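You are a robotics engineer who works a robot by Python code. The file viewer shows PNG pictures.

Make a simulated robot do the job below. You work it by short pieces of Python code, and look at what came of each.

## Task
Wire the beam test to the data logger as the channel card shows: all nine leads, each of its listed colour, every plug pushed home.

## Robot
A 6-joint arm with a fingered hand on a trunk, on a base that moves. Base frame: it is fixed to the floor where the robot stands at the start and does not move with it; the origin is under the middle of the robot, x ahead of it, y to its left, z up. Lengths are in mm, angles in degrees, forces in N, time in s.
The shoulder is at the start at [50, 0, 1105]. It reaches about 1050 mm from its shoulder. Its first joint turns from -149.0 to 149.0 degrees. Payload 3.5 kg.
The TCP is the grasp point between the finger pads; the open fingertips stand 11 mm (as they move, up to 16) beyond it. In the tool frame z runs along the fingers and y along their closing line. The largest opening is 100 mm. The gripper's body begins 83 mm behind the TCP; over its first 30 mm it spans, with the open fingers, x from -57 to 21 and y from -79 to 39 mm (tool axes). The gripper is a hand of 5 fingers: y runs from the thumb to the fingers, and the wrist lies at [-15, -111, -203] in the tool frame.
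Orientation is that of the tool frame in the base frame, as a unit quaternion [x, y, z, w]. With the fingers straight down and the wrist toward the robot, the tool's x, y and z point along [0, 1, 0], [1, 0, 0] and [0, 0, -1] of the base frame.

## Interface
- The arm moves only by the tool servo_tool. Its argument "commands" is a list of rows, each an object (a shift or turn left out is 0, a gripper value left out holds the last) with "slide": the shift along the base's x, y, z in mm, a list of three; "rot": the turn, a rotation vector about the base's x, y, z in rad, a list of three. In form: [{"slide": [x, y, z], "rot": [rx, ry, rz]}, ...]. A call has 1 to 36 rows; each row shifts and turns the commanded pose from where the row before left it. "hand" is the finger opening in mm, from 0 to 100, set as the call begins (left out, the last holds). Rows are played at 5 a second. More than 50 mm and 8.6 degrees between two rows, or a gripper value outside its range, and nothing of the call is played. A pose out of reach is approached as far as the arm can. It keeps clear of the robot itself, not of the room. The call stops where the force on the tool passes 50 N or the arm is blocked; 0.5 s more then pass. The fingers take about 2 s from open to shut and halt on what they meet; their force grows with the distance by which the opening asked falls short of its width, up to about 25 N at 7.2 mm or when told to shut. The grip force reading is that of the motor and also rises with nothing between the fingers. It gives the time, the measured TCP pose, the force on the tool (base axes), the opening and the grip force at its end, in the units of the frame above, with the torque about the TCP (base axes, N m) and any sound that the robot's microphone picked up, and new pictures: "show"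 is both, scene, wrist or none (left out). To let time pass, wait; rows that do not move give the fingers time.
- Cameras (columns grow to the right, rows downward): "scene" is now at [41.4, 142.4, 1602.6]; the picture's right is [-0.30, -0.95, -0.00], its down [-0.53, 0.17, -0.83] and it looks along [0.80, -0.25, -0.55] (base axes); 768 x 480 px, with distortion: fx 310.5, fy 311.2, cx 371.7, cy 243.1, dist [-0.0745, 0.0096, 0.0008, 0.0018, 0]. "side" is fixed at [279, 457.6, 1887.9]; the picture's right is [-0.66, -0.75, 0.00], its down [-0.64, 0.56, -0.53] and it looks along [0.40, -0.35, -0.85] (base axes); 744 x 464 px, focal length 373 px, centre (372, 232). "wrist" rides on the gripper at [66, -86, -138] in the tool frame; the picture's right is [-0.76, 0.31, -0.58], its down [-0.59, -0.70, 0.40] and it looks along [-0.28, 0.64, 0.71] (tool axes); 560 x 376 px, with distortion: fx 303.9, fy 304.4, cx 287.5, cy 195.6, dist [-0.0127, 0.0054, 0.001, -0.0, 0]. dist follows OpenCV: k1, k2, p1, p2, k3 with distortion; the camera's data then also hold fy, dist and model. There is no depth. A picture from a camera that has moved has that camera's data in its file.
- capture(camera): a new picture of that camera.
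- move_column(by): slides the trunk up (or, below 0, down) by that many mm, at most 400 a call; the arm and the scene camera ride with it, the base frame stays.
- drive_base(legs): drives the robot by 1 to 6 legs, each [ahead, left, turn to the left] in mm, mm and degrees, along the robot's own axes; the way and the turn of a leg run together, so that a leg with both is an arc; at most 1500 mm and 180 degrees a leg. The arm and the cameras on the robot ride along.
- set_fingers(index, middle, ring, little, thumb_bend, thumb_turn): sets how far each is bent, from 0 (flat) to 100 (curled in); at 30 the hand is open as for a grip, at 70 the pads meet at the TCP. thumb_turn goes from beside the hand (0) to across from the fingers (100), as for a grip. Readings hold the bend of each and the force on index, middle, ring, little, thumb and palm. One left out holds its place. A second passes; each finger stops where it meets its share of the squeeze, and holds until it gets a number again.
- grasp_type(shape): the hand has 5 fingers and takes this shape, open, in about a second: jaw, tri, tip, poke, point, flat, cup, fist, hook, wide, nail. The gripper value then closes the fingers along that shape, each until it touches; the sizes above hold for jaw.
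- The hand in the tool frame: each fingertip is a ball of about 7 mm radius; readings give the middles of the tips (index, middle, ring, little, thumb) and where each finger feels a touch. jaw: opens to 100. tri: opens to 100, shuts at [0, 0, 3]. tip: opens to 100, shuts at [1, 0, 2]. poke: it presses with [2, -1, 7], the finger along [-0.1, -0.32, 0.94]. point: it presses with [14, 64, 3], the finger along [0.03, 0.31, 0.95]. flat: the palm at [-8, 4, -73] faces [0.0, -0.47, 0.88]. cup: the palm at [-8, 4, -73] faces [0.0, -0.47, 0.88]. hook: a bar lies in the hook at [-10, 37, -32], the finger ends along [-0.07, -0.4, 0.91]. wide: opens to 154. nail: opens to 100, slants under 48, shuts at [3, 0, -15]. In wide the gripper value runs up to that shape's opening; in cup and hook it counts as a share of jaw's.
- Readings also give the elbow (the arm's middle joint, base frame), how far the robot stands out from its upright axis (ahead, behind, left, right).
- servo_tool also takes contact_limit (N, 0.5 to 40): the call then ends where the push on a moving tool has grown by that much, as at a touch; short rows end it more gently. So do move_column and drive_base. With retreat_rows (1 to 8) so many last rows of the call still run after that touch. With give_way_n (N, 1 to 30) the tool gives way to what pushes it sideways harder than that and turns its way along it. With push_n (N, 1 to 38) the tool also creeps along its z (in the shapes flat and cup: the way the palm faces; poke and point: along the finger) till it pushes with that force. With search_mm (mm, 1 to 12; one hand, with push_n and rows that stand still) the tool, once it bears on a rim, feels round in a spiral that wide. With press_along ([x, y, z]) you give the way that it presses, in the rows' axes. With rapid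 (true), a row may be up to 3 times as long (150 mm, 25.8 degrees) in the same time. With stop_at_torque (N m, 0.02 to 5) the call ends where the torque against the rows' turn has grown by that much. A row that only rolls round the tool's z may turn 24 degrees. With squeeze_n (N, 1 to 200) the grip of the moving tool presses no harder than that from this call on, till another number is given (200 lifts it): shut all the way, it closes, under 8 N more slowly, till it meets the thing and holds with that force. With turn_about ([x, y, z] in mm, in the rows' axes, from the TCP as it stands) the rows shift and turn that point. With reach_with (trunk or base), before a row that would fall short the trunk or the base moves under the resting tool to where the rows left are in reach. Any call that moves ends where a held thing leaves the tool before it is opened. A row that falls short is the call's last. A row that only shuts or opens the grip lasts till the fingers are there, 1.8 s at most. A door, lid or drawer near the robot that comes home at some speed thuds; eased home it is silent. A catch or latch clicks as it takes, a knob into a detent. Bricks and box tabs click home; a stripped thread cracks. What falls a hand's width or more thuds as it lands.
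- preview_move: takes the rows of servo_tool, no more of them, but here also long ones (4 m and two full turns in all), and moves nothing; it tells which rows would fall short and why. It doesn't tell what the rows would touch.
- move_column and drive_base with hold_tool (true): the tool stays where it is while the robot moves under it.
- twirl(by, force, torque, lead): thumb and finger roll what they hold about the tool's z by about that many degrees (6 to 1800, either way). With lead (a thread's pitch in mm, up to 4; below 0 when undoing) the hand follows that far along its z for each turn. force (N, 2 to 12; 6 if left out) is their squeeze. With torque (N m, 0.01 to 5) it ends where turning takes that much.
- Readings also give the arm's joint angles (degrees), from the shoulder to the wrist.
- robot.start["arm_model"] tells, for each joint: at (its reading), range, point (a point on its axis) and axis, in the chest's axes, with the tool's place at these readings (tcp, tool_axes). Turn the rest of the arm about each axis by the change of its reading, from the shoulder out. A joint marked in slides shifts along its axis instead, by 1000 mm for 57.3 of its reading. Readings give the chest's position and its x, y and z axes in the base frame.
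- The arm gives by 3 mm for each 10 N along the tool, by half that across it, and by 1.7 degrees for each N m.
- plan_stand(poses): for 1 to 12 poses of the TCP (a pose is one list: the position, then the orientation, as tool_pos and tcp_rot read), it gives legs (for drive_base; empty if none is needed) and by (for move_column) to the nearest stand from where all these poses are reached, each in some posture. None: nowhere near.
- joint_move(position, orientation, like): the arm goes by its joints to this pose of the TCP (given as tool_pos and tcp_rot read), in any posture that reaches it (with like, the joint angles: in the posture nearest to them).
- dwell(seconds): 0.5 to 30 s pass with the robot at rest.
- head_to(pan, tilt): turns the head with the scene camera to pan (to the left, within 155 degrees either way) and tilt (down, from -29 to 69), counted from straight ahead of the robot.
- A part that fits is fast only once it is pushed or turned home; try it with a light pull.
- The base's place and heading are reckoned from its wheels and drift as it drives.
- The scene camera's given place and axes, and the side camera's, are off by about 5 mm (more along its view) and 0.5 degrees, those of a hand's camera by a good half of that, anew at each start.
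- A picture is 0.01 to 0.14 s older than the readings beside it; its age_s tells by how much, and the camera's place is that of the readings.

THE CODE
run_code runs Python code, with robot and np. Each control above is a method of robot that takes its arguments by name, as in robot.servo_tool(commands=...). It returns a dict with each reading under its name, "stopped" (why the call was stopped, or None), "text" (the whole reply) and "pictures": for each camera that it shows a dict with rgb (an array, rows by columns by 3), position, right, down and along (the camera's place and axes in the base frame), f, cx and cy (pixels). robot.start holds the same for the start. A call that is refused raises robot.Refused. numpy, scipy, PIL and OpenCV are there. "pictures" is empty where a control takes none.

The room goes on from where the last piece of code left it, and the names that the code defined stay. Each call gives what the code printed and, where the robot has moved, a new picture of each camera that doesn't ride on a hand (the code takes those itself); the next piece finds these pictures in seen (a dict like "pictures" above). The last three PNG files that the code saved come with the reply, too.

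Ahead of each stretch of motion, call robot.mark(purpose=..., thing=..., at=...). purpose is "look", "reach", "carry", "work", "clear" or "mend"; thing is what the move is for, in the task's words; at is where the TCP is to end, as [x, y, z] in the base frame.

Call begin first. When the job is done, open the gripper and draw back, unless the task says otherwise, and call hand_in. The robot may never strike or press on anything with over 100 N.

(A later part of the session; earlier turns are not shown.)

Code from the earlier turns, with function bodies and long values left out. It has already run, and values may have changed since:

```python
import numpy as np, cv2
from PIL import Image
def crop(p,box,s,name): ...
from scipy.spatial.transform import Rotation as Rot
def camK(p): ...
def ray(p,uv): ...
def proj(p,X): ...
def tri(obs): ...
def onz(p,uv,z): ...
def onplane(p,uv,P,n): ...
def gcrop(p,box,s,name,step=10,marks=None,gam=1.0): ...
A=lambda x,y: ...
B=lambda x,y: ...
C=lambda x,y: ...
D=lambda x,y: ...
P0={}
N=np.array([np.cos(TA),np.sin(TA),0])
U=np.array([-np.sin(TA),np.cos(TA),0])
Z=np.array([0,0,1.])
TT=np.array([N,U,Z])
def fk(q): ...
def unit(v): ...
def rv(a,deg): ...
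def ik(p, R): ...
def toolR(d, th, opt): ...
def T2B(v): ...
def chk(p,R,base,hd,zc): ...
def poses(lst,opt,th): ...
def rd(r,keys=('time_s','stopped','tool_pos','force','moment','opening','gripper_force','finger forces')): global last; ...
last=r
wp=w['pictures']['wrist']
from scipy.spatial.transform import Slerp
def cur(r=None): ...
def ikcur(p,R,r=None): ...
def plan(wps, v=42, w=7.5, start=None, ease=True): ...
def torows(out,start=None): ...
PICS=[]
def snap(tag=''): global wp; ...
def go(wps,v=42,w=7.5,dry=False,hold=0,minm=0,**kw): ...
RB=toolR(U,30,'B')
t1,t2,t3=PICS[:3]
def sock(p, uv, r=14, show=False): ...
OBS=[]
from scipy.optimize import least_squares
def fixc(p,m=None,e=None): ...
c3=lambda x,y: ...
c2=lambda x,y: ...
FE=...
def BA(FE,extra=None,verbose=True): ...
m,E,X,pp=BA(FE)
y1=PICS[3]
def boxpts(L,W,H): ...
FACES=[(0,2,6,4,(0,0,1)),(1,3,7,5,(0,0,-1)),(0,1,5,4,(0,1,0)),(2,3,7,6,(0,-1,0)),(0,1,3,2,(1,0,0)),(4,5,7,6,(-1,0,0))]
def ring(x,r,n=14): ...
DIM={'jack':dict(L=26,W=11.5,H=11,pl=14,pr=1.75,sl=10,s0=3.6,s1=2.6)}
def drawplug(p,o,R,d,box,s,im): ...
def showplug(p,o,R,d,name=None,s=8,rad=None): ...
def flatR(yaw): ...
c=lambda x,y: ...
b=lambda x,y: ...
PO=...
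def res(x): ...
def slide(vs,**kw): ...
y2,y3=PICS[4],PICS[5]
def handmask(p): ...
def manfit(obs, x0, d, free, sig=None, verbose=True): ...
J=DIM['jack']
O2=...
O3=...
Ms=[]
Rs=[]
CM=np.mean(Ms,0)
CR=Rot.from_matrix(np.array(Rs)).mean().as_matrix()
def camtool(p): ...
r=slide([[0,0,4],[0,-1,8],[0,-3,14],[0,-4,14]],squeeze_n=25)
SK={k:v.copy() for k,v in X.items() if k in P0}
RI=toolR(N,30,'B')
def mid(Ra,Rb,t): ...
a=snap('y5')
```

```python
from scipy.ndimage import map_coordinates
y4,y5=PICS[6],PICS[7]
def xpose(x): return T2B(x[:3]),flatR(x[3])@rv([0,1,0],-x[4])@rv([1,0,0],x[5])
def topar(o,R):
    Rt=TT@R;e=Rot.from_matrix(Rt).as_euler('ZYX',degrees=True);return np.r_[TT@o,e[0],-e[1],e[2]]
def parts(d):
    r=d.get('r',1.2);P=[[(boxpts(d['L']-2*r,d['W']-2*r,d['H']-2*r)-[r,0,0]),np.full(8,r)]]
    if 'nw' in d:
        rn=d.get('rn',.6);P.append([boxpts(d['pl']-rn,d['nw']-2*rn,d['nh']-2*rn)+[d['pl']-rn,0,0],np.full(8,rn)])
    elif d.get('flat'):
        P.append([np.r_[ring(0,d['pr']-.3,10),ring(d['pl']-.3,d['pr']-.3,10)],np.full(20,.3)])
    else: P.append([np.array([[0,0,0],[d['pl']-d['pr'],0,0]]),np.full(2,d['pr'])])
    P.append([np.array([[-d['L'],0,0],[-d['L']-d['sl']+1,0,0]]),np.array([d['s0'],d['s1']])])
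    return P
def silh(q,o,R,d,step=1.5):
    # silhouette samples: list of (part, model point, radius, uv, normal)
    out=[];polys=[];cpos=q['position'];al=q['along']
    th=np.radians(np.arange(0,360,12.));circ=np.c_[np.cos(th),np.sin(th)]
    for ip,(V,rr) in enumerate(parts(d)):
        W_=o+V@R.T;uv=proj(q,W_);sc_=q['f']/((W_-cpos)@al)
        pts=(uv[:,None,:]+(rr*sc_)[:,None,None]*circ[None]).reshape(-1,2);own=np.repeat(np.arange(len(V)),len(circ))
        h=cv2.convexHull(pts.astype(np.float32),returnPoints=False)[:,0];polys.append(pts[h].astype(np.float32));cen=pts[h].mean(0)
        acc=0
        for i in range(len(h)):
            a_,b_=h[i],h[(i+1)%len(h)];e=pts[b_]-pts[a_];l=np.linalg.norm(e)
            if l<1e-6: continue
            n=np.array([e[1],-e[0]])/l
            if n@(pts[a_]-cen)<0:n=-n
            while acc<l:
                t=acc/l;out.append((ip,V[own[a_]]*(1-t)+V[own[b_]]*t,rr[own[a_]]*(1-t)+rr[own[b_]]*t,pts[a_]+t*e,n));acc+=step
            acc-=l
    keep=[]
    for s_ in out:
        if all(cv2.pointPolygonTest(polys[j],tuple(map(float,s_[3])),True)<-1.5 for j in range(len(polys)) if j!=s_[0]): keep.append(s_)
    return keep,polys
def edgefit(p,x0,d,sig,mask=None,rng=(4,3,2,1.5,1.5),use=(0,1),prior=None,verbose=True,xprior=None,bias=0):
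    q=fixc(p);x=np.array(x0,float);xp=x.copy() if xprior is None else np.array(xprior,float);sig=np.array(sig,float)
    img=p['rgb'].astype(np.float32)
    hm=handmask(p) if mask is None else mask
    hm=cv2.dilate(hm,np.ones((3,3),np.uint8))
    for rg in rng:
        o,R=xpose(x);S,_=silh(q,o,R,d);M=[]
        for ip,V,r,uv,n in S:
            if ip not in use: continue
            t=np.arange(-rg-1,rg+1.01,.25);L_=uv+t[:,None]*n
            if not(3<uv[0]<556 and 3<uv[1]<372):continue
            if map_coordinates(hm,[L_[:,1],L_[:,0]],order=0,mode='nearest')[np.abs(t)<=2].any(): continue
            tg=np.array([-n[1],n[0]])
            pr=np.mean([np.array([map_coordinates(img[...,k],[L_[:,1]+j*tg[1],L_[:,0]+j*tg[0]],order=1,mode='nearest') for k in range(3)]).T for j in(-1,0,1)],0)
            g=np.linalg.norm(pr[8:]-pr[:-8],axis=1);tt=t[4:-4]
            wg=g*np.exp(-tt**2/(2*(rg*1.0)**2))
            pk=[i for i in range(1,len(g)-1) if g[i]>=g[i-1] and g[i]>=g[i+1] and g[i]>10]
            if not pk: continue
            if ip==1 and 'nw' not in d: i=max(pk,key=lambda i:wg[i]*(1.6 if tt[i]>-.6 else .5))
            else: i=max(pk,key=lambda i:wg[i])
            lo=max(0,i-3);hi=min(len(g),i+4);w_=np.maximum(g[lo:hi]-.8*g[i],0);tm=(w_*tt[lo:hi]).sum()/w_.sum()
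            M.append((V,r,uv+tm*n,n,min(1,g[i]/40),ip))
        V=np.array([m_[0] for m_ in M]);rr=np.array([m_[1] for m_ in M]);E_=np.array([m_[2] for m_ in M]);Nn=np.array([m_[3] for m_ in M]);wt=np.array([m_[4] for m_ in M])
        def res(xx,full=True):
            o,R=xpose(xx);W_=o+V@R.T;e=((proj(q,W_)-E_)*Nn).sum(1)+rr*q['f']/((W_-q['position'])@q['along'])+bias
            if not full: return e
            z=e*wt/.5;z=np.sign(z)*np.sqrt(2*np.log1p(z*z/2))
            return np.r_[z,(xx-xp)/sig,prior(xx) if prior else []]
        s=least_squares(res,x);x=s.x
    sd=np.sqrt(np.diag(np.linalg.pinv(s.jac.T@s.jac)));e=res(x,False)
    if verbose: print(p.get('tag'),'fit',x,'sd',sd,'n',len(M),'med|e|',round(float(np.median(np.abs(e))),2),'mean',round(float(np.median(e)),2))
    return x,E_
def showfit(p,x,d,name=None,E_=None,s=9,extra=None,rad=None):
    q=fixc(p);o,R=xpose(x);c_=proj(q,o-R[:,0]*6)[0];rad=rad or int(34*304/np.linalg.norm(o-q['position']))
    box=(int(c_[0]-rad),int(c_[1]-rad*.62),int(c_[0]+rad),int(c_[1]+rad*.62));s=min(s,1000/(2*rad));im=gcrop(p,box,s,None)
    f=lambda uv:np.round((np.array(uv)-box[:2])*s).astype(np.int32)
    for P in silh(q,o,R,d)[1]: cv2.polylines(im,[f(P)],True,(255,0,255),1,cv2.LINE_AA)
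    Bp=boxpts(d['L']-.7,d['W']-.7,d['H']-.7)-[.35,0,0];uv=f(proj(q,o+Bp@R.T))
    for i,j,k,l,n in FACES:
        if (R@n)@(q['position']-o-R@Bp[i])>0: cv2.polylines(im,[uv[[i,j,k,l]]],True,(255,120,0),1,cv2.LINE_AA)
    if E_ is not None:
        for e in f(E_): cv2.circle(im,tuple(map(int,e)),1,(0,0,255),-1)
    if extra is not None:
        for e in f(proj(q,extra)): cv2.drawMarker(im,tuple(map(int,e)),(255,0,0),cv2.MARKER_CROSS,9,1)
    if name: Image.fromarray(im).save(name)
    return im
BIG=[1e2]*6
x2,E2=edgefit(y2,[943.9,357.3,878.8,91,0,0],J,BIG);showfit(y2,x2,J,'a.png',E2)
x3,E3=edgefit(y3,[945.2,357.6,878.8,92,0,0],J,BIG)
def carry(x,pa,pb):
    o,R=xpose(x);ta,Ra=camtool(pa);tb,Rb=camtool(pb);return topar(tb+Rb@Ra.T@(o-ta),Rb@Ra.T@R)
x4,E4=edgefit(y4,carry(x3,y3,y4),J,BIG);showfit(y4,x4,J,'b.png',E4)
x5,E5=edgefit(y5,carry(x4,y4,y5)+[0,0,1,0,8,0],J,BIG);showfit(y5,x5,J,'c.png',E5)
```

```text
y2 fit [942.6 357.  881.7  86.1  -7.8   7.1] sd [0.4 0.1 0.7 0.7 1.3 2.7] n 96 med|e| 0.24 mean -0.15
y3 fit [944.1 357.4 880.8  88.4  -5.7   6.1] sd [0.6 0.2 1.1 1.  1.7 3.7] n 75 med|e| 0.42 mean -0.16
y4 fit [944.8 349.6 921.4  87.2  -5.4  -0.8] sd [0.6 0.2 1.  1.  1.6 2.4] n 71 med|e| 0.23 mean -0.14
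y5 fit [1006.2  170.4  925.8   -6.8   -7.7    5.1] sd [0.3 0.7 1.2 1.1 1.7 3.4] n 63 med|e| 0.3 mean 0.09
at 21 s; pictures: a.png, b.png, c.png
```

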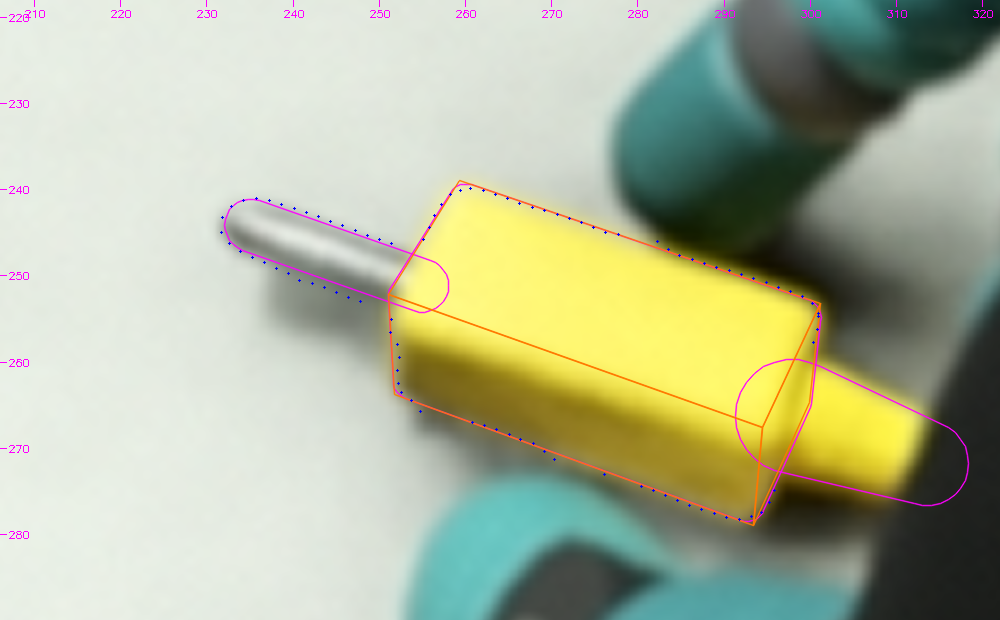

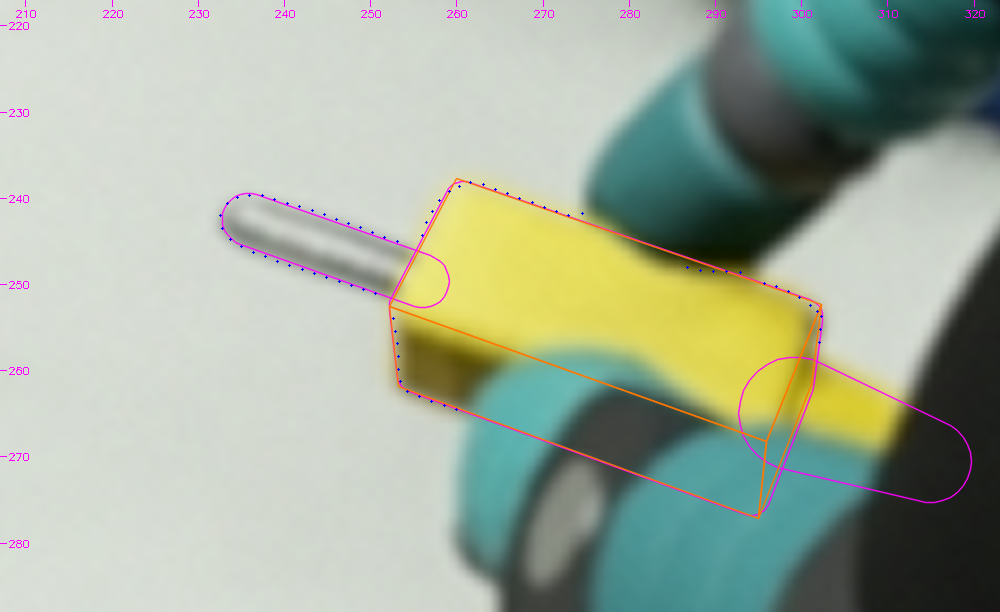

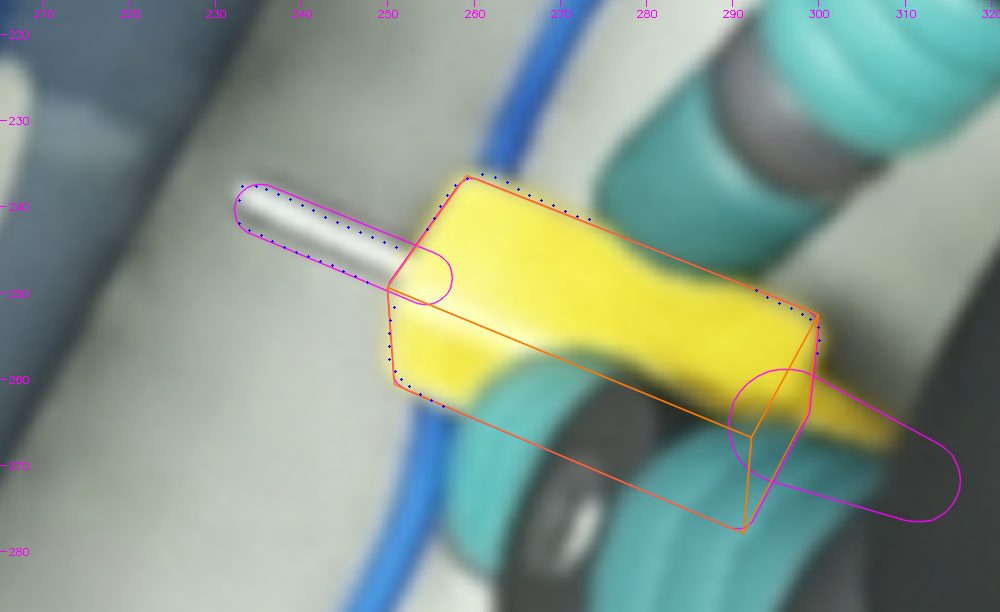

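```python
def sock2(p,X0,rad=7.0,rg=4,verbose=False):
    # centre of a socket ring seen at any slant: edge fit of the known circle in the panel plane, returns pixel of the centre
    q=fixc(p);g=p['rgb'].astype(np.float32).min(2);hm=cv2.dilate(handmask(p)*0+HM0,np.ones((5,5),np.uint8)) if p['rgb'].shape[0]==376 else np.zeros(g.shape,np.uint8)
    th=np.radians(np.arange(0,360,7.5));Cc=np.outer(np.cos(th),U)+np.outer(np.sin(th),Z)
    d=np.zeros(2);r=rad;b=0
    for k in(rg,rg*.6,2,1.5):
        uv=proj(q,X0+r*Cc)+d;t_=np.roll(uv,-1,0)-np.roll(uv,1,0);n=np.c_[t_[:,1],-t_[:,0]];n/=np.linalg.norm(n,axis=1)[:,None]
        if (n[0]@(uv[0]-uv.mean(0)))<0:n=-n
        t=np.arange(-k-1,k+1.01,.25);Lx=uv[:,:1]+t*n[:,:1];Ly=uv[:,1:]+t*n[:,1:]
        pr=map_coordinates(g,[Ly,Lx],order=1,mode='nearest');gr=pr[:,:-8]-pr[:,8:];tt=t[4:-4]
        w_=np.maximum(gr-.75*gr.max(1,keepdims=True),0);tm=(w_*tt).sum(1)/np.maximum(w_.sum(1),1e-9)
        ok=(gr.max(1)>.45*np.percentile(gr.max(1),70))&(uv[:,0]>2)&(uv[:,0]<g.shape[1]-3)&(uv[:,1]>2)&(uv[:,1]<g.shape[0]-3)&(map_coordinates(hm,[uv[:,1],uv[:,0]],order=0,mode='nearest')==0)
        if ok.sum()<12: return None
        E_=uv+tm[:,None]*n
        f=lambda v:np.r_[((proj(q,X0+v[2]*Cc)+v[:2]-E_)*n).sum(1)[ok]+v[3],(v[2]-rad)/.3*.3,v[3]*.5]
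        s=least_squares(f,np.r_[d,r,b],loss='cauchy',f_scale=.3);d=s.x[:2];r=s.x[2];b=s.x[3]
    if verbose: print('  sock',np.round(d,2).tolist(),'r',round(r,2),'b',round(b,2),'n',ok.sum(),'med',round(float(np.median(np.abs(s.fun))),2))
    return proj(q,X0)[0]+d
HM0=np.zeros((376,560),np.uint8)
for k in('b3','b4','b5','b6','b7'):
    print(k,proj(fixc(y5),SK[k])[0],sock(y5,np.array({'b3':(245,728),'b4':(400,477),'b5':(495,324),'b6':(558,222),'b7':(603,152)}[k])/2,{'b3':26,'b4':22}.get(k,13))[0])
for p,k,c_ in OBS: print(p['tag'],k,c_,sock2(p,SK[k],7.5,verbose=True))
```

```text
b3 [131.1 356.3] [121.2 369.2]
b4 [207.  232.7] [200.2 238.4]
b5 [252.7 158.3] [247.5 161.9]
b6 [283.2 109. ] [279.  110.9]
b7 [304.9  73.9] [301.3  74.6]
  sock [0.01, 0.93] r 9.07 b 0.5 n 48 med 0.06
t1 b5 [ 37.8 100.7] [ 37.9 101.2]
  sock [-0.08, 0.87] r 8.87 b 0.59 n 48 med 0.05
t1 b6 [106.6 129.4] [106.6 129.6]
  sock [-0.2, 0.83] r 9.24 b 0.36 n 48 med 0.06
t1 b7 [172.7 156.8] [172.6 157. ]
  sock [-0.22, 0.66] r 8.4 b 0.97 n 48 med 0.05
t1 ch1 [270.2 177.6] [270.1 177.8]
  sock [-0.26, 0.76] r 8.99 b 0.54 n 48 med 0.04
t1 ch2 [297.4 189.5] [297.3 189.7]
  sock [0.03, -0.35] r 8.99 b 0.63 n 48 med 0.04
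t2 b1 [ 86.3 123.9] [ 86.3 123.9]
  sock [0.07, -0.44] r 8.88 b 0.62 n 48 med 0.04
t2 b2 [145.5 143. ] [145.7 143.4]
  sock [0.11, -0.46] r 8.93 b 0.7 n 48 med 0.06
t2 b3 [208.3 163.7] [208.3 164. ]
  sock [0.07, -0.49] r 9.17 b 0.51 n 48 med 0.06
t2 b4 [274.3 185.5] [274.2 185.7]
  sock [-0.09, 0.66] r 9.11 b 0.66 n 48 med 0.04
t3 b1 [262.1 160. ] [262.  160.2]
  sock [0.15, -0.22] r 8.81 b 0.52 n 48 med 0.04
w1 ch4 [20.  89.6] [20.1 89.8]
  sock [0.13, -0.2] r 8.66 b 0.6 n 48 med 0.04
w1 ch5 [ 48.2 104.2] [ 48.2 104.4]
  sock [0.13, -0.16] r 8.69 b 0.57 n 48 med 0.04
w1 ch6 [ 74.5 117.9] [ 74.6 118.1]
  sock [0.11, -0.1] r 8.5 b 0.66 n 48 med 0.05
w1 ch7 [ 99.4 130.9] [ 99.4 131. ]
  sock [0.07, -0.04] r 7.92 b 0.96 n 48 med 0.05
w1 dc [151.1 157.7] [151.1 157.9]
at 21 s; pictures: none, as the robot has not moved
```

```python
def sock3(p,k,guess=None,rad=9.2,rg=4,verbose=False):
    X0=SK[k]
    if guess is not None: X0=onplane(fixc(p),guess,SK[k],N)
    uv=sock2(p,X0,rad,rg,verbose)
    return uv
FE=[f for f in FE if f[1] not in SK]
for p,k,c_ in OBS: FE.append((p,k,sock3(p,k),0.15))
for k,g in {'b3':(122,364),'b4':(200.2,238.4),'b5':(247.5,161.9),'b6':(279,110.9),'b7':(301.3,74.6)}.items():
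    uv=sock3(y5,k,g,verbose=True,rg=3);print(k,uv);FE.append((y5,k,uv,0.2 if k in('b4','b5') else .35))
FE+=[(y5,'wC',np.array([67,634])/2,1.),(t2,'wC',np.array([476,260])/2.2,.8),(y5,'wD',np.array([513,124])/2,.8),(t1,'wD',np.array([254,190])/2.2,.8),(y5,'wE',np.array([569,60])/2,.8),(t1,'wE',np.array([407,254])/2.2,.8)]
FE+=[(y1,'ytip',c(249,427),.6),(y2,'ytip',c(220,373),.6)]
m,E,X,pp=BA(FE);print(np.round(E,2).tolist())
```

```text
sock [-0.12, 1.5] r 9.24 b 0.17 n 29 med 0.05
b3 [121.9 365.5]
  sock [0.21, -0.3] r 8.95 b 0.4 n 48 med 0.1
b4 [200.4 238.1]
  sock [0.13, 0.0] r 8.78 b 0.36 n 48 med 0.07
b5 [247.6 161.9]
  sock [-0.02, 0.41] r 8.38 b 0.47 n 48 med 0.12
b6 [279.  111.3]
  sock [-0.17, 1.09] r 9.15 b 0.23 n 47 med 0.12
b7 [301.1  75.7]
mount [-0.22, -2.45, 2.98, -0.16, -0.04, -0.2] sd [0.63, 1.67, 1.9, 0.11, 0.09, 0.05] cost 10.8 61
BL [1041.3  441.7  873.6]; TL [1041.3  441.8  956. ]; b1 [1040.   384.3  917.7]; b2 [1040.3  312.6  917.7]; b3 [1040.6  240.9  917.7]; b4 [1040.9  169.2  917.7]; b5 [1041.2   97.4  917.7]; b6 [1041.5   25.7  917.7]; b7 [1041.8  -46.   917.6]; ch1 [1068.2 -149.4  917.3]; ch2 [1067.9 -183.4  917.3]; ch4 [1067.3 -251.3  917.3]; ch5 [1067.  -285.3  917.3]; ch6 [1066.6 -319.3  917.3]; ch7 [1066.3 -353.2  917.3]; dc [1065.6 -431.   917.3]; pA [1101.4  384.3 1007.1]; pB [1101.6  312.4 1007.3]; pC [1102.3  240.9 1006.9]; pD [1102.8   25.9 1007.1]; wA [1063.3  383.5  957.7]; wC [1062.1  240.8  959.5]; wD [1065.1   25.8  957. ]; wE [1065.5  -46.1  957.6]; yff [953.6 358.2 883.2]; yfn [942.6 359.1 882.4]; ytip [947.1 373.1 878. ]; 
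[[-0.24, -0.12, -0.42, -0.04, 0.06, 0.0], [-0.13, 0.08, -0.01, 0.01, 0.01, 0.01], [0.23, 0.04, 0.34, 0.02, -0.07, 0.01], [-0.08, 0.02, -0.02, 0.0, 0.02, 0.01], [0.02, -0.06, -0.02, 0.0, 0.0, -0.03], [0.11, 0.1, 0.08, 0.01, -0.01, 0.0], [0.09, -0.06, 0.02, -0.0, -0.01, -0.0]]
at 21 s; pictures: none, as the robot has not moved
```

```python
MT=m.copy();SK.update({k:v.copy() for k,v in X.items() if k in P0})
SK['ch3']=(SK['ch2']+SK['ch4'])/2
ZT=872.0
FL=[1e2,1e2,1e-3,1e2,1e-3,1e-3]
for L_,W_,pl,r_,pr in((26,11,14.5,1.2,1.75),(26.5,11,15,1.2,1.75),(27,11.5,15,1.5,1.75),(27,11,15,1.5,1.9),(26,11,15,1.5,1.9),(27,12,15,2,1.9)):
    d=dict(J,L=L_,W=W_,H=W_,pl=pl,r=r_,pr=pr);print(L_,W_,pl,r_,pr)
    for p in(y1,y2): xx,E_=edgefit(p,[947.3,358.5,ZT+5.5,91,0,0],d,FL)
    xx,E_=edgefit(y2,xx,d,BIG)
```

```text
26 11 14.5 1.2 1.75
y1 fit [947.4 358.5 877.5  90.6  -0.    0. ] sd [0.1 0.1 0.  0.3 0.  0. ] n 75 med|e| 0.22 mean -0.08
y2 fit [947.7 358.8 877.5  91.4  -0.    0. ] sd [0.1 0.1 0.  0.2 0.  0. ] n 83 med|e| 0.31 mean -0.27
y2 fit [945.6 358.2 881.1  86.1  -7.9   7.1] sd [0.4 0.1 0.7 0.7 1.3 2.7] n 96 med|e| 0.24 mean -0.15
26.5 11 15 1.2 1.75
y1 fit [947.4 358.6 877.5  90.4  -0.    0. ] sd [0.1 0.1 0.  0.2 0.  0. ] n 80 med|e| 0.27 mean -0.07
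y2 fit [947.7 358.9 877.5  91.2  -0.    0. ] sd [0.1 0.1 0.  0.2 0.  0. ] n 82 med|e| 0.35 mean -0.23
y2 fit [946.6 358.5 879.3  84.7 -10.3   9.7] sd [0.4 0.1 0.7 0.7 1.2 3.1] n 96 med|e| 0.26 mean -0.16
27 11.5 15 1.5 1.75
y1 fit [947.3 358.5 877.5  90.1  -0.   -0. ] sd [0.1 0.1 0.  0.3 0.  0. ] n 70 med|e| 0.27 mean -0.01
y2 fit [947.6 359.1 877.5  90.   -0.    0. ] sd [0.1 0.1 0.  0.2 0.  0. ] n 96 med|e| 0.45 mean -0.37
y2 fit [948.4 359.1 875.8  85.8  -8.3   8.2] sd [0.4 0.1 0.7 0.7 1.3 3. ] n 97 med|e| 0.23 mean -0.14
27 11 15 1.5 1.9
y1 fit [947.4 358.6 877.5  91.   -0.    0. ] sd [0.1 0.1 0.  0.2 0.  0. ] n 70 med|e| 0.22 mean -0.11
y2 fit [947.8 359.1 877.5  91.6  -0.    0. ] sd [0.1 0.1 0.  0.2 0.  0. ] n 72 med|e| 0.17 mean -0.07
y2 fit [946.1 358.4 880.2  82.7 -14.2  12.1] sd [0.4 0.1 0.7 0.7 1.1 3.3] n 93 med|e| 0.21 mean -0.09
26 11 15 1.5 1.9
y1 fit [947.4 358.5 877.5  91.1  -0.    0. ] sd [0.1 0.1 0.  0.2 0.  0. ] n 70 med|e| 0.18 mean -0.13
y2 fit [947.8 358.8 877.5  91.7  -0.    0. ] sd [0.1 0.1 0.  0.2 0.  0. ] n 74 med|e| 0.18 mean -0.08
y2 fit [944.9 357.8 882.5  83.9 -12.1   8.4] sd [0.4 0.1 0.7 0.6 1.1 2.7] n 95 med|e| 0.16 mean -0.06
27 12 15 2 1.9
y1 fit [947.2 358.5 877.5  89.9  -0.   -0. ] sd [0.1 0.1 0.  0.2 0.  0. ] n 69 med|e| 0.2 mean 0.05
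y2 fit [947.5 359.  877.5  90.2  -0.    0. ] sd [0.  0.1 0.  0.2 0.  0. ] n 94 med|e| 0.28 mean -0.2
y2 fit [948.4 359.2 875.7  86.5  -7.2   3.4] sd [0.4 0.1 0.7 0.7 1.2 2.2] n 96 med|e| 0.21 mean -0.09
at 21 s; pictures: none, as the robot has not moved
```

```python
J.update(L=26.5,W=11.3,H=11.3,pl=15,r=1.6,pr=1.85)
x3,E3=edgefit(y3,[948.9,359,ZT+5.5,92,0,0],J,[1e2,1e2,.3,1e2,.3,1])
o,R=xpose(x3);tp,tR=camtool(y3);print('centre in tool',tR.T@(o-13*R[:,0]-tp))
x4,E4=edgefit(y4,carry(x3,y3,y4),J,[1e2,1e2,.3,1e2,.7,1]);showfit(y4,x4,J,'b.png',E4)
for pit in(0,4,8):
    xp=carry(x3,y3,y5)+[0,0,.7+13*np.radians(pit),0,pit,0]
    x5,E5=edgefit(y5,xp+[1.5,0,0,-3,0,0],J,[1e2,1e2,.1,1e2,.1,2],xprior=xp)
    o,R=xpose(x5);print(pit,'tip',TT@(o+R[:,0]*J['pl']),'socket',TT@SK['b4'],'centre in tool',camtool(y5)[1].T@(o-13*R[:,0]-camtool(y5)[0]))
    if pit==0: showfit(y5,x5,J,'a.png',E5)
    if pit==8: showfit(y5,x5,J,'c.png',E5)
```

```text
y3 fit [948.7 359.1 877.4  92.   -0.1   0.5] sd [0.2 0.1 0.3 0.3 0.3 1. ] n 75 med|e| 0.47 mean -0.27
centre in tool [1.7 2.8 5.1]
y4 fit [949.7 351.4 917.4  89.9  -0.7   0.7] sd [0.2 0.1 0.3 0.5 0.7 0.9] n 72 med|e| 0.25 mean -0.16
y5 fit [1008.3  165.9  922.7   -2.2   -0.1    1.6] sd [0.1 0.1 0.1 0.3 0.1 1.7] n 67 med|e| 0.42 mean 0.23
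0 tip [1023.3  165.4  922.7] socket [1040.9  169.2  917.7] centre in tool [3.4 1.8 5.3]
y5 fit [1008.3  166.4  923.6    0.     3.9    1.4] sd [0.1 0.1 0.1 0.3 0.1 1.7] n 67 med|e| 0.42 mean 0.23
4 tip [1023.3  166.4  924.6] socket [1040.9  169.2  917.7] centre in tool [3.4 1.8 5.3]
y5 fit [1008.2  166.9  924.5    2.3    7.9    1.3] sd [0.1 0.1 0.1 0.3 0.1 1.7] n 67 med|e| 0.48 mean 0.27
8 tip [1023.1  167.5  926.6] socket [1040.9  169.2  917.7] centre in tool [3.4 1.9 5.3]
at 21 s; pictures: b.png, a.png, c.png
```

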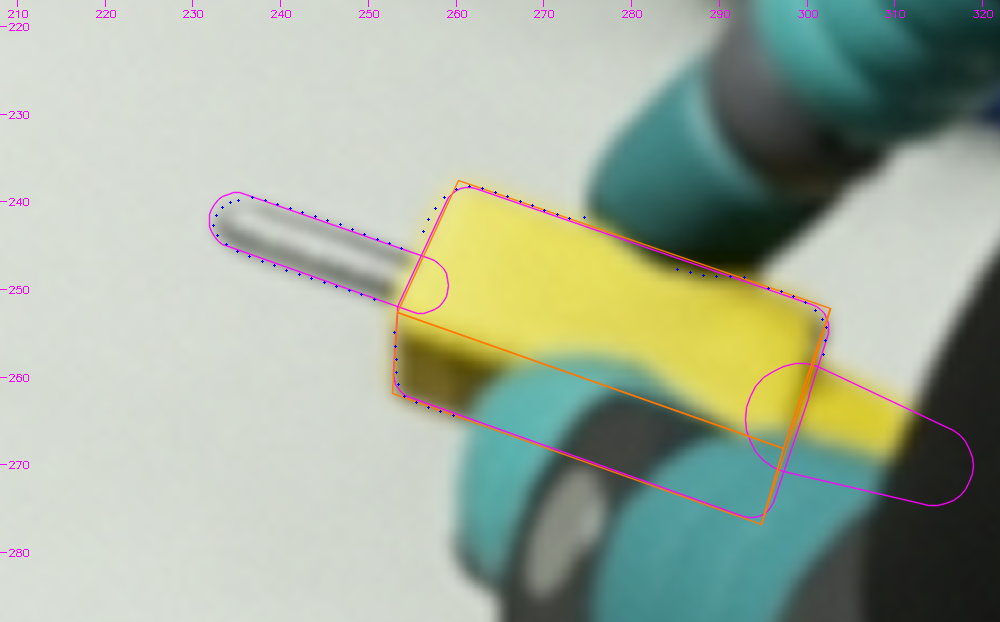

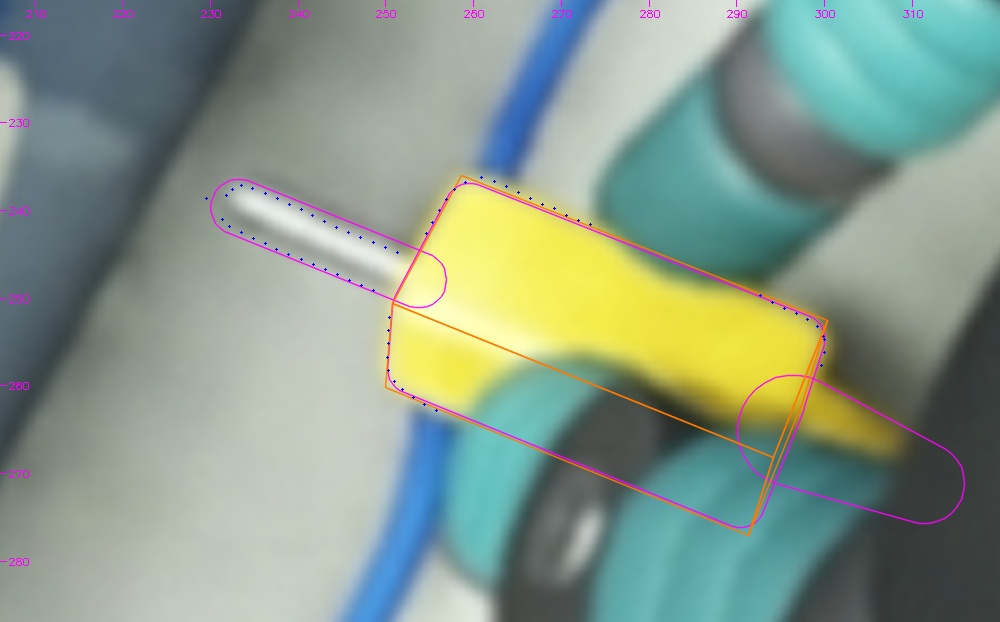

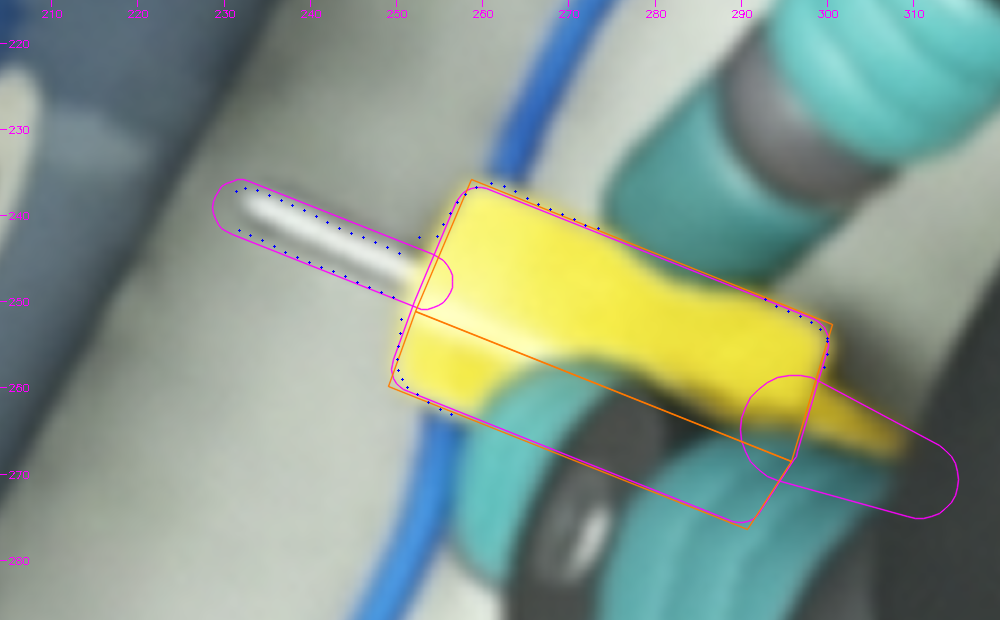

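```python
def rel(dt,rot=(0,0,0),about=None,n=2,**kw):
    # shift the point 'about' (base) by dt (table axes) while turning by rot (deg, table axes) about it
    tp,tR=camtool(wp);Rr=Rot.from_rotvec(T2B(np.radians(rot)));d=T2B(dt)
    if about is not None: d=d+(Rr.apply(tp-about)-(tp-about))
    rows=[{'slide':[float(v) for v in d/n],'rot':[float(v) for v in Rr.as_rotvec()/n]}]*n
    r=robot.servo_tool(commands=rows,**kw);rd(r);print('   F',TT@np.array(r['force']));return r
def look(xprev,pprev,d,sk,tag,name='a.png',sig=(1e2,1e2,.15,1e2,.3,1)):
    a=snap(tag);xp=carry(xprev,pprev,a);x,E_=edgefit(a,xp,d,sig)
    o,R=xpose(x);tip=o+R[:,0]*d['pl']
    print('tcp',TT@camtool(a)[0],'tip',TT@tip,'to socket',TT@(SK[sk]-tip))
    showfit(a,x,d,name,E_,extra=[SK[sk]],rad=66);return x,a,tip
x5,_=edgefit(y5,carry(x3,y3,y5)+[1.5,0,.7,-3,0,0],J,[1e2,1e2,.1,1e2,.1,2],verbose=False)
rel([14.5,3.8,-5.0],(0,0,2),T2B([1023.3,165.4,922.7]),n=3)
x6,y6,tip=look(x5,y5,J,'b4','y6');print(sock3(y6,'b4',verbose=True))
```

```text
time_s:22.3 | stopped:None | tool_pos:[957.5, 351.8, 920.6] | force:[0.7, 0.6, 0.3] | moment:[0.02, -0.01, -0.02] | opening:6.1 | gripper_force:11.2 | finger forces:[10.9, 0.0, 0.1, 0.0, 11.0, 0.0]
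   F [0.8 0.5 0.3]
y6 fit [1023.   170.7  918.    -0.3   -0.1    1.9] sd [0.1 0.1 0.1 0.4 0.3 0.9] n 61 med|e| 0.29 mean -0.1
tcp [1004.2  172.4  920.8] tip [1038.   170.6  917.9] to socket [ 3.  -1.5 -0.3]
  sock [-3.06, 1.95] r 9.06 b 0.66 n 48 med 0.07
[223.7 236.7]
at 22 s; pictures: scene, side, a.png
```

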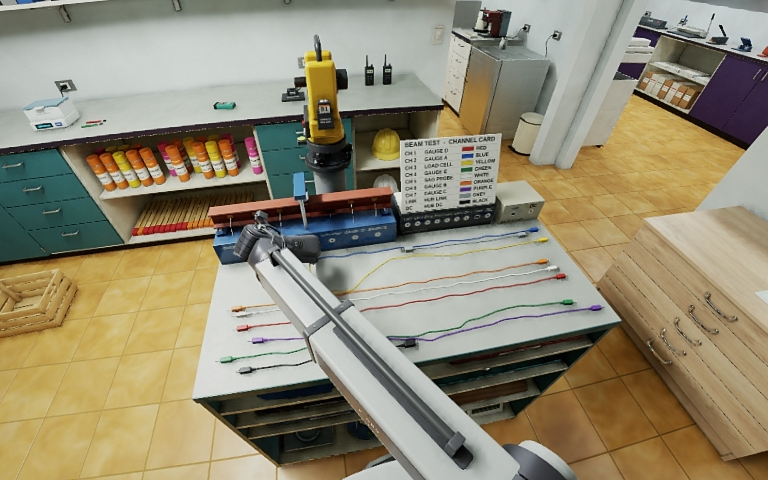

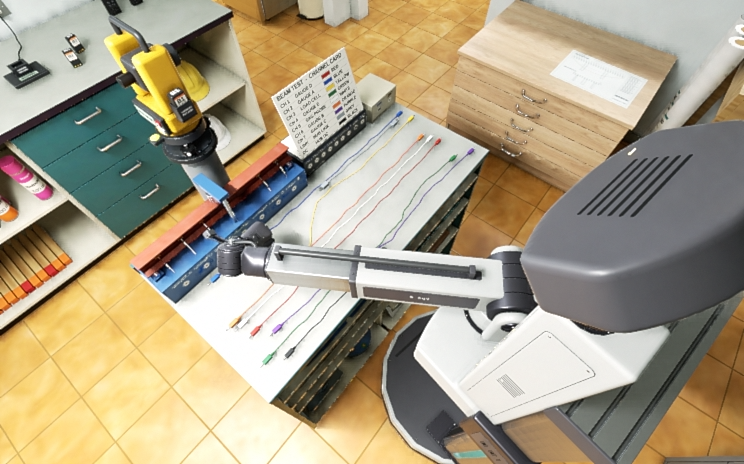

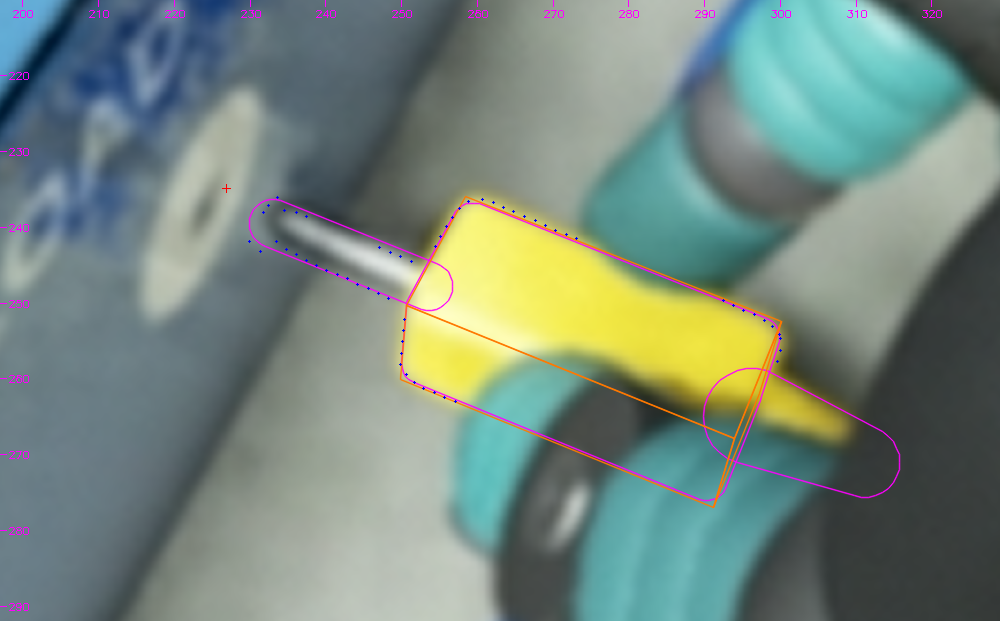

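```python
HM0=(np.median([handmask(p) for p in(y3,y4,y5,y6)],0)>.5).astype(np.uint8)
def reloc(p,ks,verbose=True,guess=None,rg=6):
    # correct the picture's camera pose so that the seen sockets fit; returns a corrected copy
    q0=fixc(p);obs={}
    for k in ks:
        uv=proj(q0,SK[k])[0]
        if not(0<uv[0]<560 and 0<uv[1]<376): continue
        uv=sock3(p,k,None if guess is None else guess.get(k),rg=rg)
        if uv is not None: obs[k]=uv
    Xs=np.array([SK[k] for k in obs]);O=np.array(list(obs.values()))
    sg=np.array([1.5,1.5,1.5,.12,.12,.12])
    f=lambda e:np.r_[(proj(fixc(p,None,e),Xs)-O).ravel()/.2,e/sg]
    s=least_squares(f,np.zeros(6),loss='cauchy',f_scale=2);e=s.x
    q=fixc(p,np.zeros(6),e);q['obs']=obs
    if verbose: print('reloc',list(obs),'shift',TT@e[:3],'rot',np.round(e[3:],2).tolist(),'res',np.round(s.fun[:-6]*.2,1).tolist())
    return q
y5r=reloc(y5,['b3','b4','b5','b6'])
y6r=reloc(y6,['b3','b4','b5','b6'])
x6r=carry(x6,y6,y6r);o,R=xpose(x6r);tip=o+R[:,0]*J['pl'];print(x6r,TT@tip,TT@(SK['b4']-tip))
showfit(y6r,x6r,J,'a.png',extra=[SK['b4']],rad=66);print(y5['r']['joint angles'],y6['r']['joint angles'])
```

```text
reloc ['b3', 'b4', 'b5', 'b6'] shift [-0.  -0.1  0.1] rot [0.04, 0.01, -0.04] res [-0.0, 0.0, 0.0, -0.0, -0.0, -0.0, 0.0, 0.1]
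reloc ['b3', 'b4', 'b5', 'b6'] shift [-0.8 -1.9 -0.1] rot [0.01, 0.01, -0.1] res [-0.0, -0.0, 0.0, -0.0, -0.0, 0.1, 0.0, 0.0]
[1022.   168.8  917.9   -0.4   -0.1    2. ] [1037.   168.7  917.9] [ 3.9  0.5 -0.2]
[-42.3, 89.0, 0.0, 9.5, -46.2, -87.6, 133.1] [-41.8, 88.5, 0.0, 10.0, -46.3, -85.5, 131.6]
at 22 s; pictures: a.png
```

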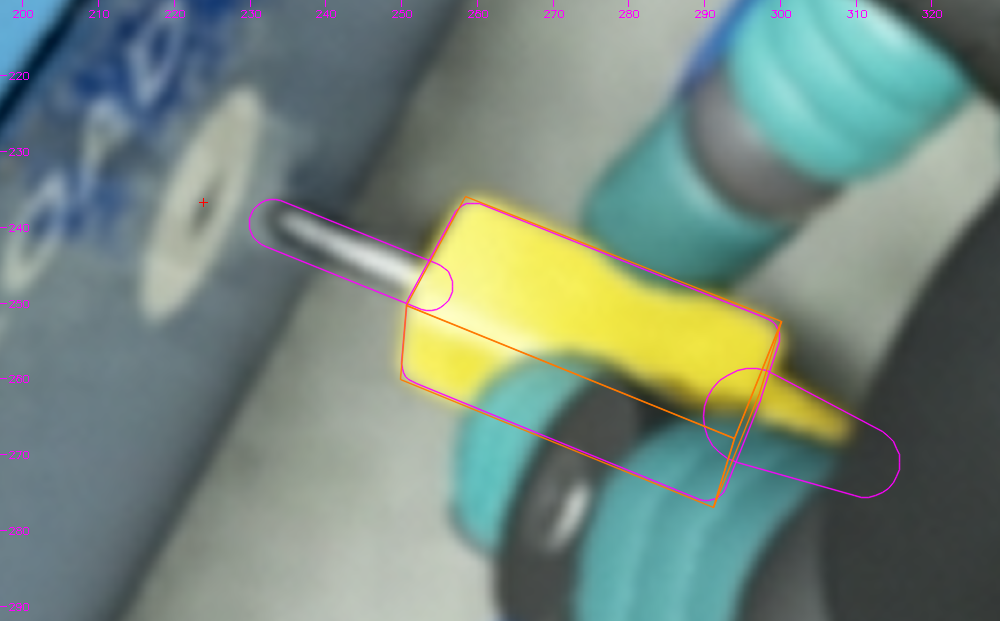

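```python
robot.mark(purpose='work',thing='yellow plug into LOAD CELL',at=list(T2B([1022,171,921])))
r=slide([[1.5,.3,-.1],[1.5,.1,-.1]]+[[1.2,0,0]]*6,contact_limit=3)
def look(xprev,pprev,d,sk,ks,tag,name='a.png',sig=(1e2,1e2,.15,1e2,.3,1),rad=66):
    a=reloc(snap(tag),ks);xp=carry(xprev,pprev,a);x,E_=edgefit(a,xp,d,sig)
    o,R=xpose(x);tip=o+R[:,0]*d['pl']
    print('tcp',TT@camtool(a)[0],'tip',TT@tip,'to socket',TT@(SK[sk]-tip))
    showfit(a,x,d,name,E_,extra=[SK[sk]],rad=rad);return x,a,tip
x7,y7,tip=look(x6r,y6r,J,'b4',['b3','b4','b5','b6'],'y7')
gcrop(y7,(195,210,325,290),8,'b.png')
```

```text
time_s:24.7 | stopped:stopped in row 8: the force on the tool changed by as much as was asked; the commanded pose now lies on the row's line, as far along as the tool got | tool_pos:[965.6, 353.9, 919.2] | force:[-2.1, -1.5, -0.1] | moment:[-0.03, 0.01, -0.06] | opening:7.4 | gripper_force:16.0 | finger forces:[16.2, 0.1, 0.0, 0.1, 14.3, 0.0]
   table [1013.9  172.   919.2] F [-2.3 -1.1 -0.1] M [-0.028, 0.015, -0.06]
reloc ['b3', 'b4', 'b5', 'b6'] shift [-1.3 -0.6 -0.2] rot [-0.05, 0.01, -0.03] res [-0.0, -0.0, 0.0, 0.0, -0.0, 0.1, 0.0, -0.1]
y7 fit [1030.9  169.   918.     2.     0.1    2.5] sd [0.1 0.1 0.1 0.3 0.3 1. ] n 67 med|e| 0.22 mean -0.16
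tcp [1011.9  170.3  920.8] tip [1045.9  169.5  918. ] to socket [-4.9 -0.4 -0.4]
at 25 s; pictures: scene, side, a.png, b.png
```

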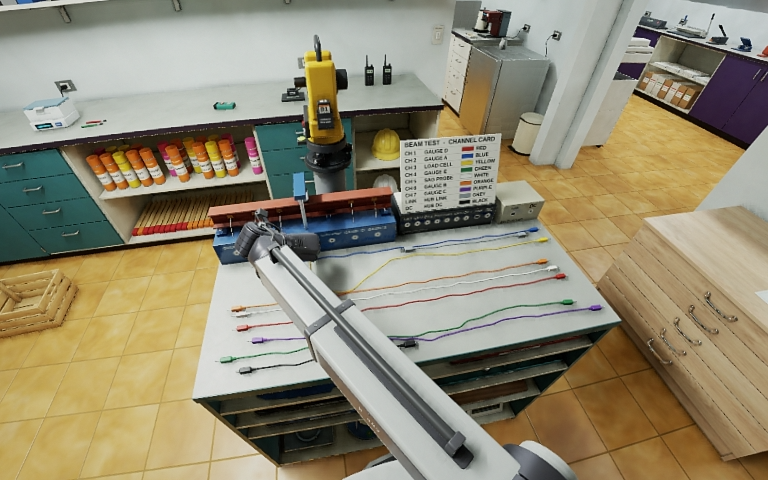

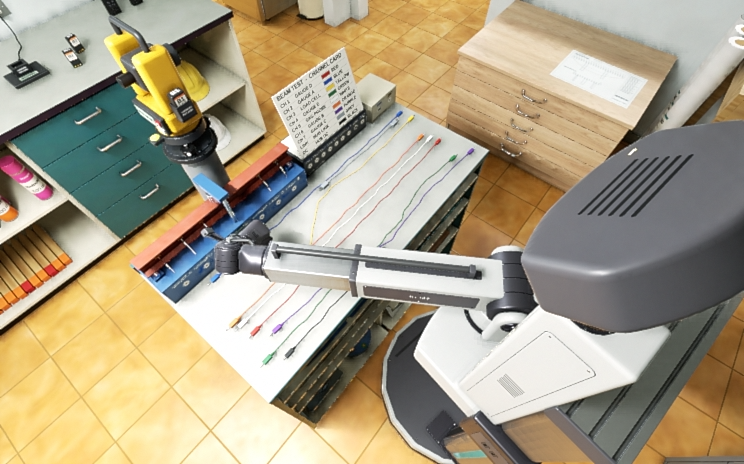

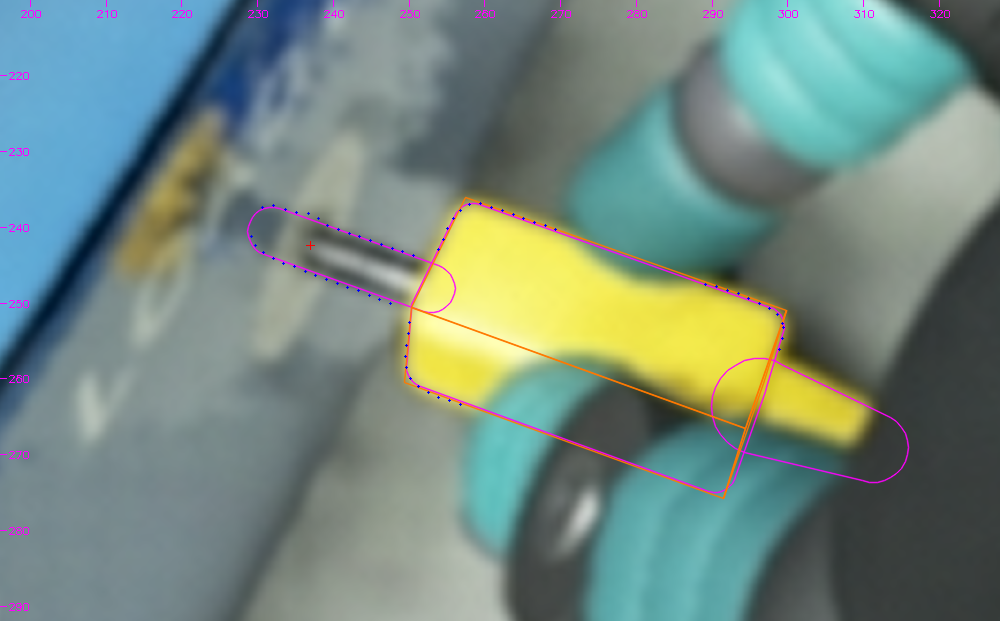

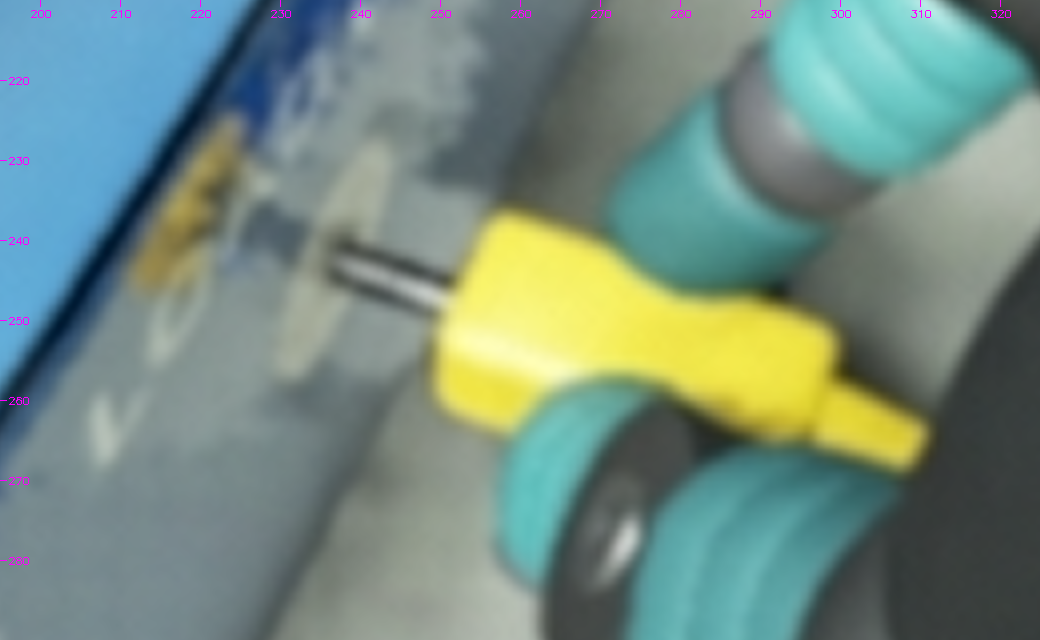

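```python
r=slide([[2,0,0]]*4+[[1,0,0]]*6,contact_limit=12)
print(r['text'])
x8,y8,tip=look(x7,y7,J,'b4',['b3','b4','b5','b6'],'y8')
gcrop(y8,(195,210,325,290),8,'b.png')
```

```text
time_s:27.3 | stopped:stopped in row 10: the force on the tool changed by as much as was asked; the commanded pose now lies on the row's line, as far along as the tool got | tool_pos:[974.4, 354.9, 921.1] | force:[-2.3, 0.8, -1.0] | moment:[0.02, 0.01, 0.0] | opening:4.8 | gripper_force:24.3 | finger forces:[23.8, 0.0, 0.0, 0.2, 24.5, 0.1]
   table [1022.8  171.4  921.1] F [-2.1  1.2 -1. ] M [0.021, 0.006, 0.0]
time_s: 27.3
tool_pos: [974.4, 354.9, 921.1]
tcp_rot: [0.96, 0.107, 0.259, -0.027]
force: [-2.3, 0.8, -1.0]
moment: [0.02, 0.01, 0.0]
opening: 4.8
gripper_force: 24.3
shape: tip
bend: [66.0, 100.0, 100.0, 100.0, 70.0, 100.0]
finger forces: [23.8, 0.0, 0.0, 0.2, 24.5, 0.1]
fingertips: [[0.6, 12.1, 2.4], [-8.0, -15.2, -50.1], [-22.4, -19.7, -55.0], [-32.0, -15.9, -63.5], [2.1, -7.4, 2.8]]
touch: [[0.5, 8.7, 2.3], -, -, -, [0.9, -2.8, 3.6]]
joint angles: [-41.0, 88.7, 0.0, 10.8, -46.3, -85.1, 130.9]
elbow: [764.4, 371.4, 1092.3]
joints allow a turn about the tool's z of: [50.0, -90.0]
trunk travel left (down, up): [-600.0, 110.0]
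robot x, y, heading: [279.5, 0.7, -0.3]
stands out: [706.0, 320.0, 504.0, 310.0]
chest position: [279.7, 2.1, 1104.6]
chest axes: [[1.0, -0.0043, 0.0009], [0.0043, 1.0, -0.0016], [-0.0009, 0.0016, 1.0]]
head pan, tilt: [0.0, 45.0]
stopped in row 10: the force on the tool changed by as much as was asked; the commanded pose now lies on the row's line, as far along as the tool got
reloc ['b4', 'b5', 'b6'] shift [-2.3  4.4  4. ] rot [0.0, 0.02, -0.06] res [-0.1, 0.1, 0.4, -0.5, -0.1, 0.1]
y8 fit [1037.3  174.8  923.4    2.2   -0.1    2.5] sd [0.1 0.1 0.1 0.4 0.3 1. ] n 48 med|e| 0.25 mean -0.1
tcp [1020.1  175.5  926.2] tip [1052.3  175.4  923.4] to socket [-11.4  -6.3  -5.7]
at 27 s; pictures: scene, side, a.png, b.png
```

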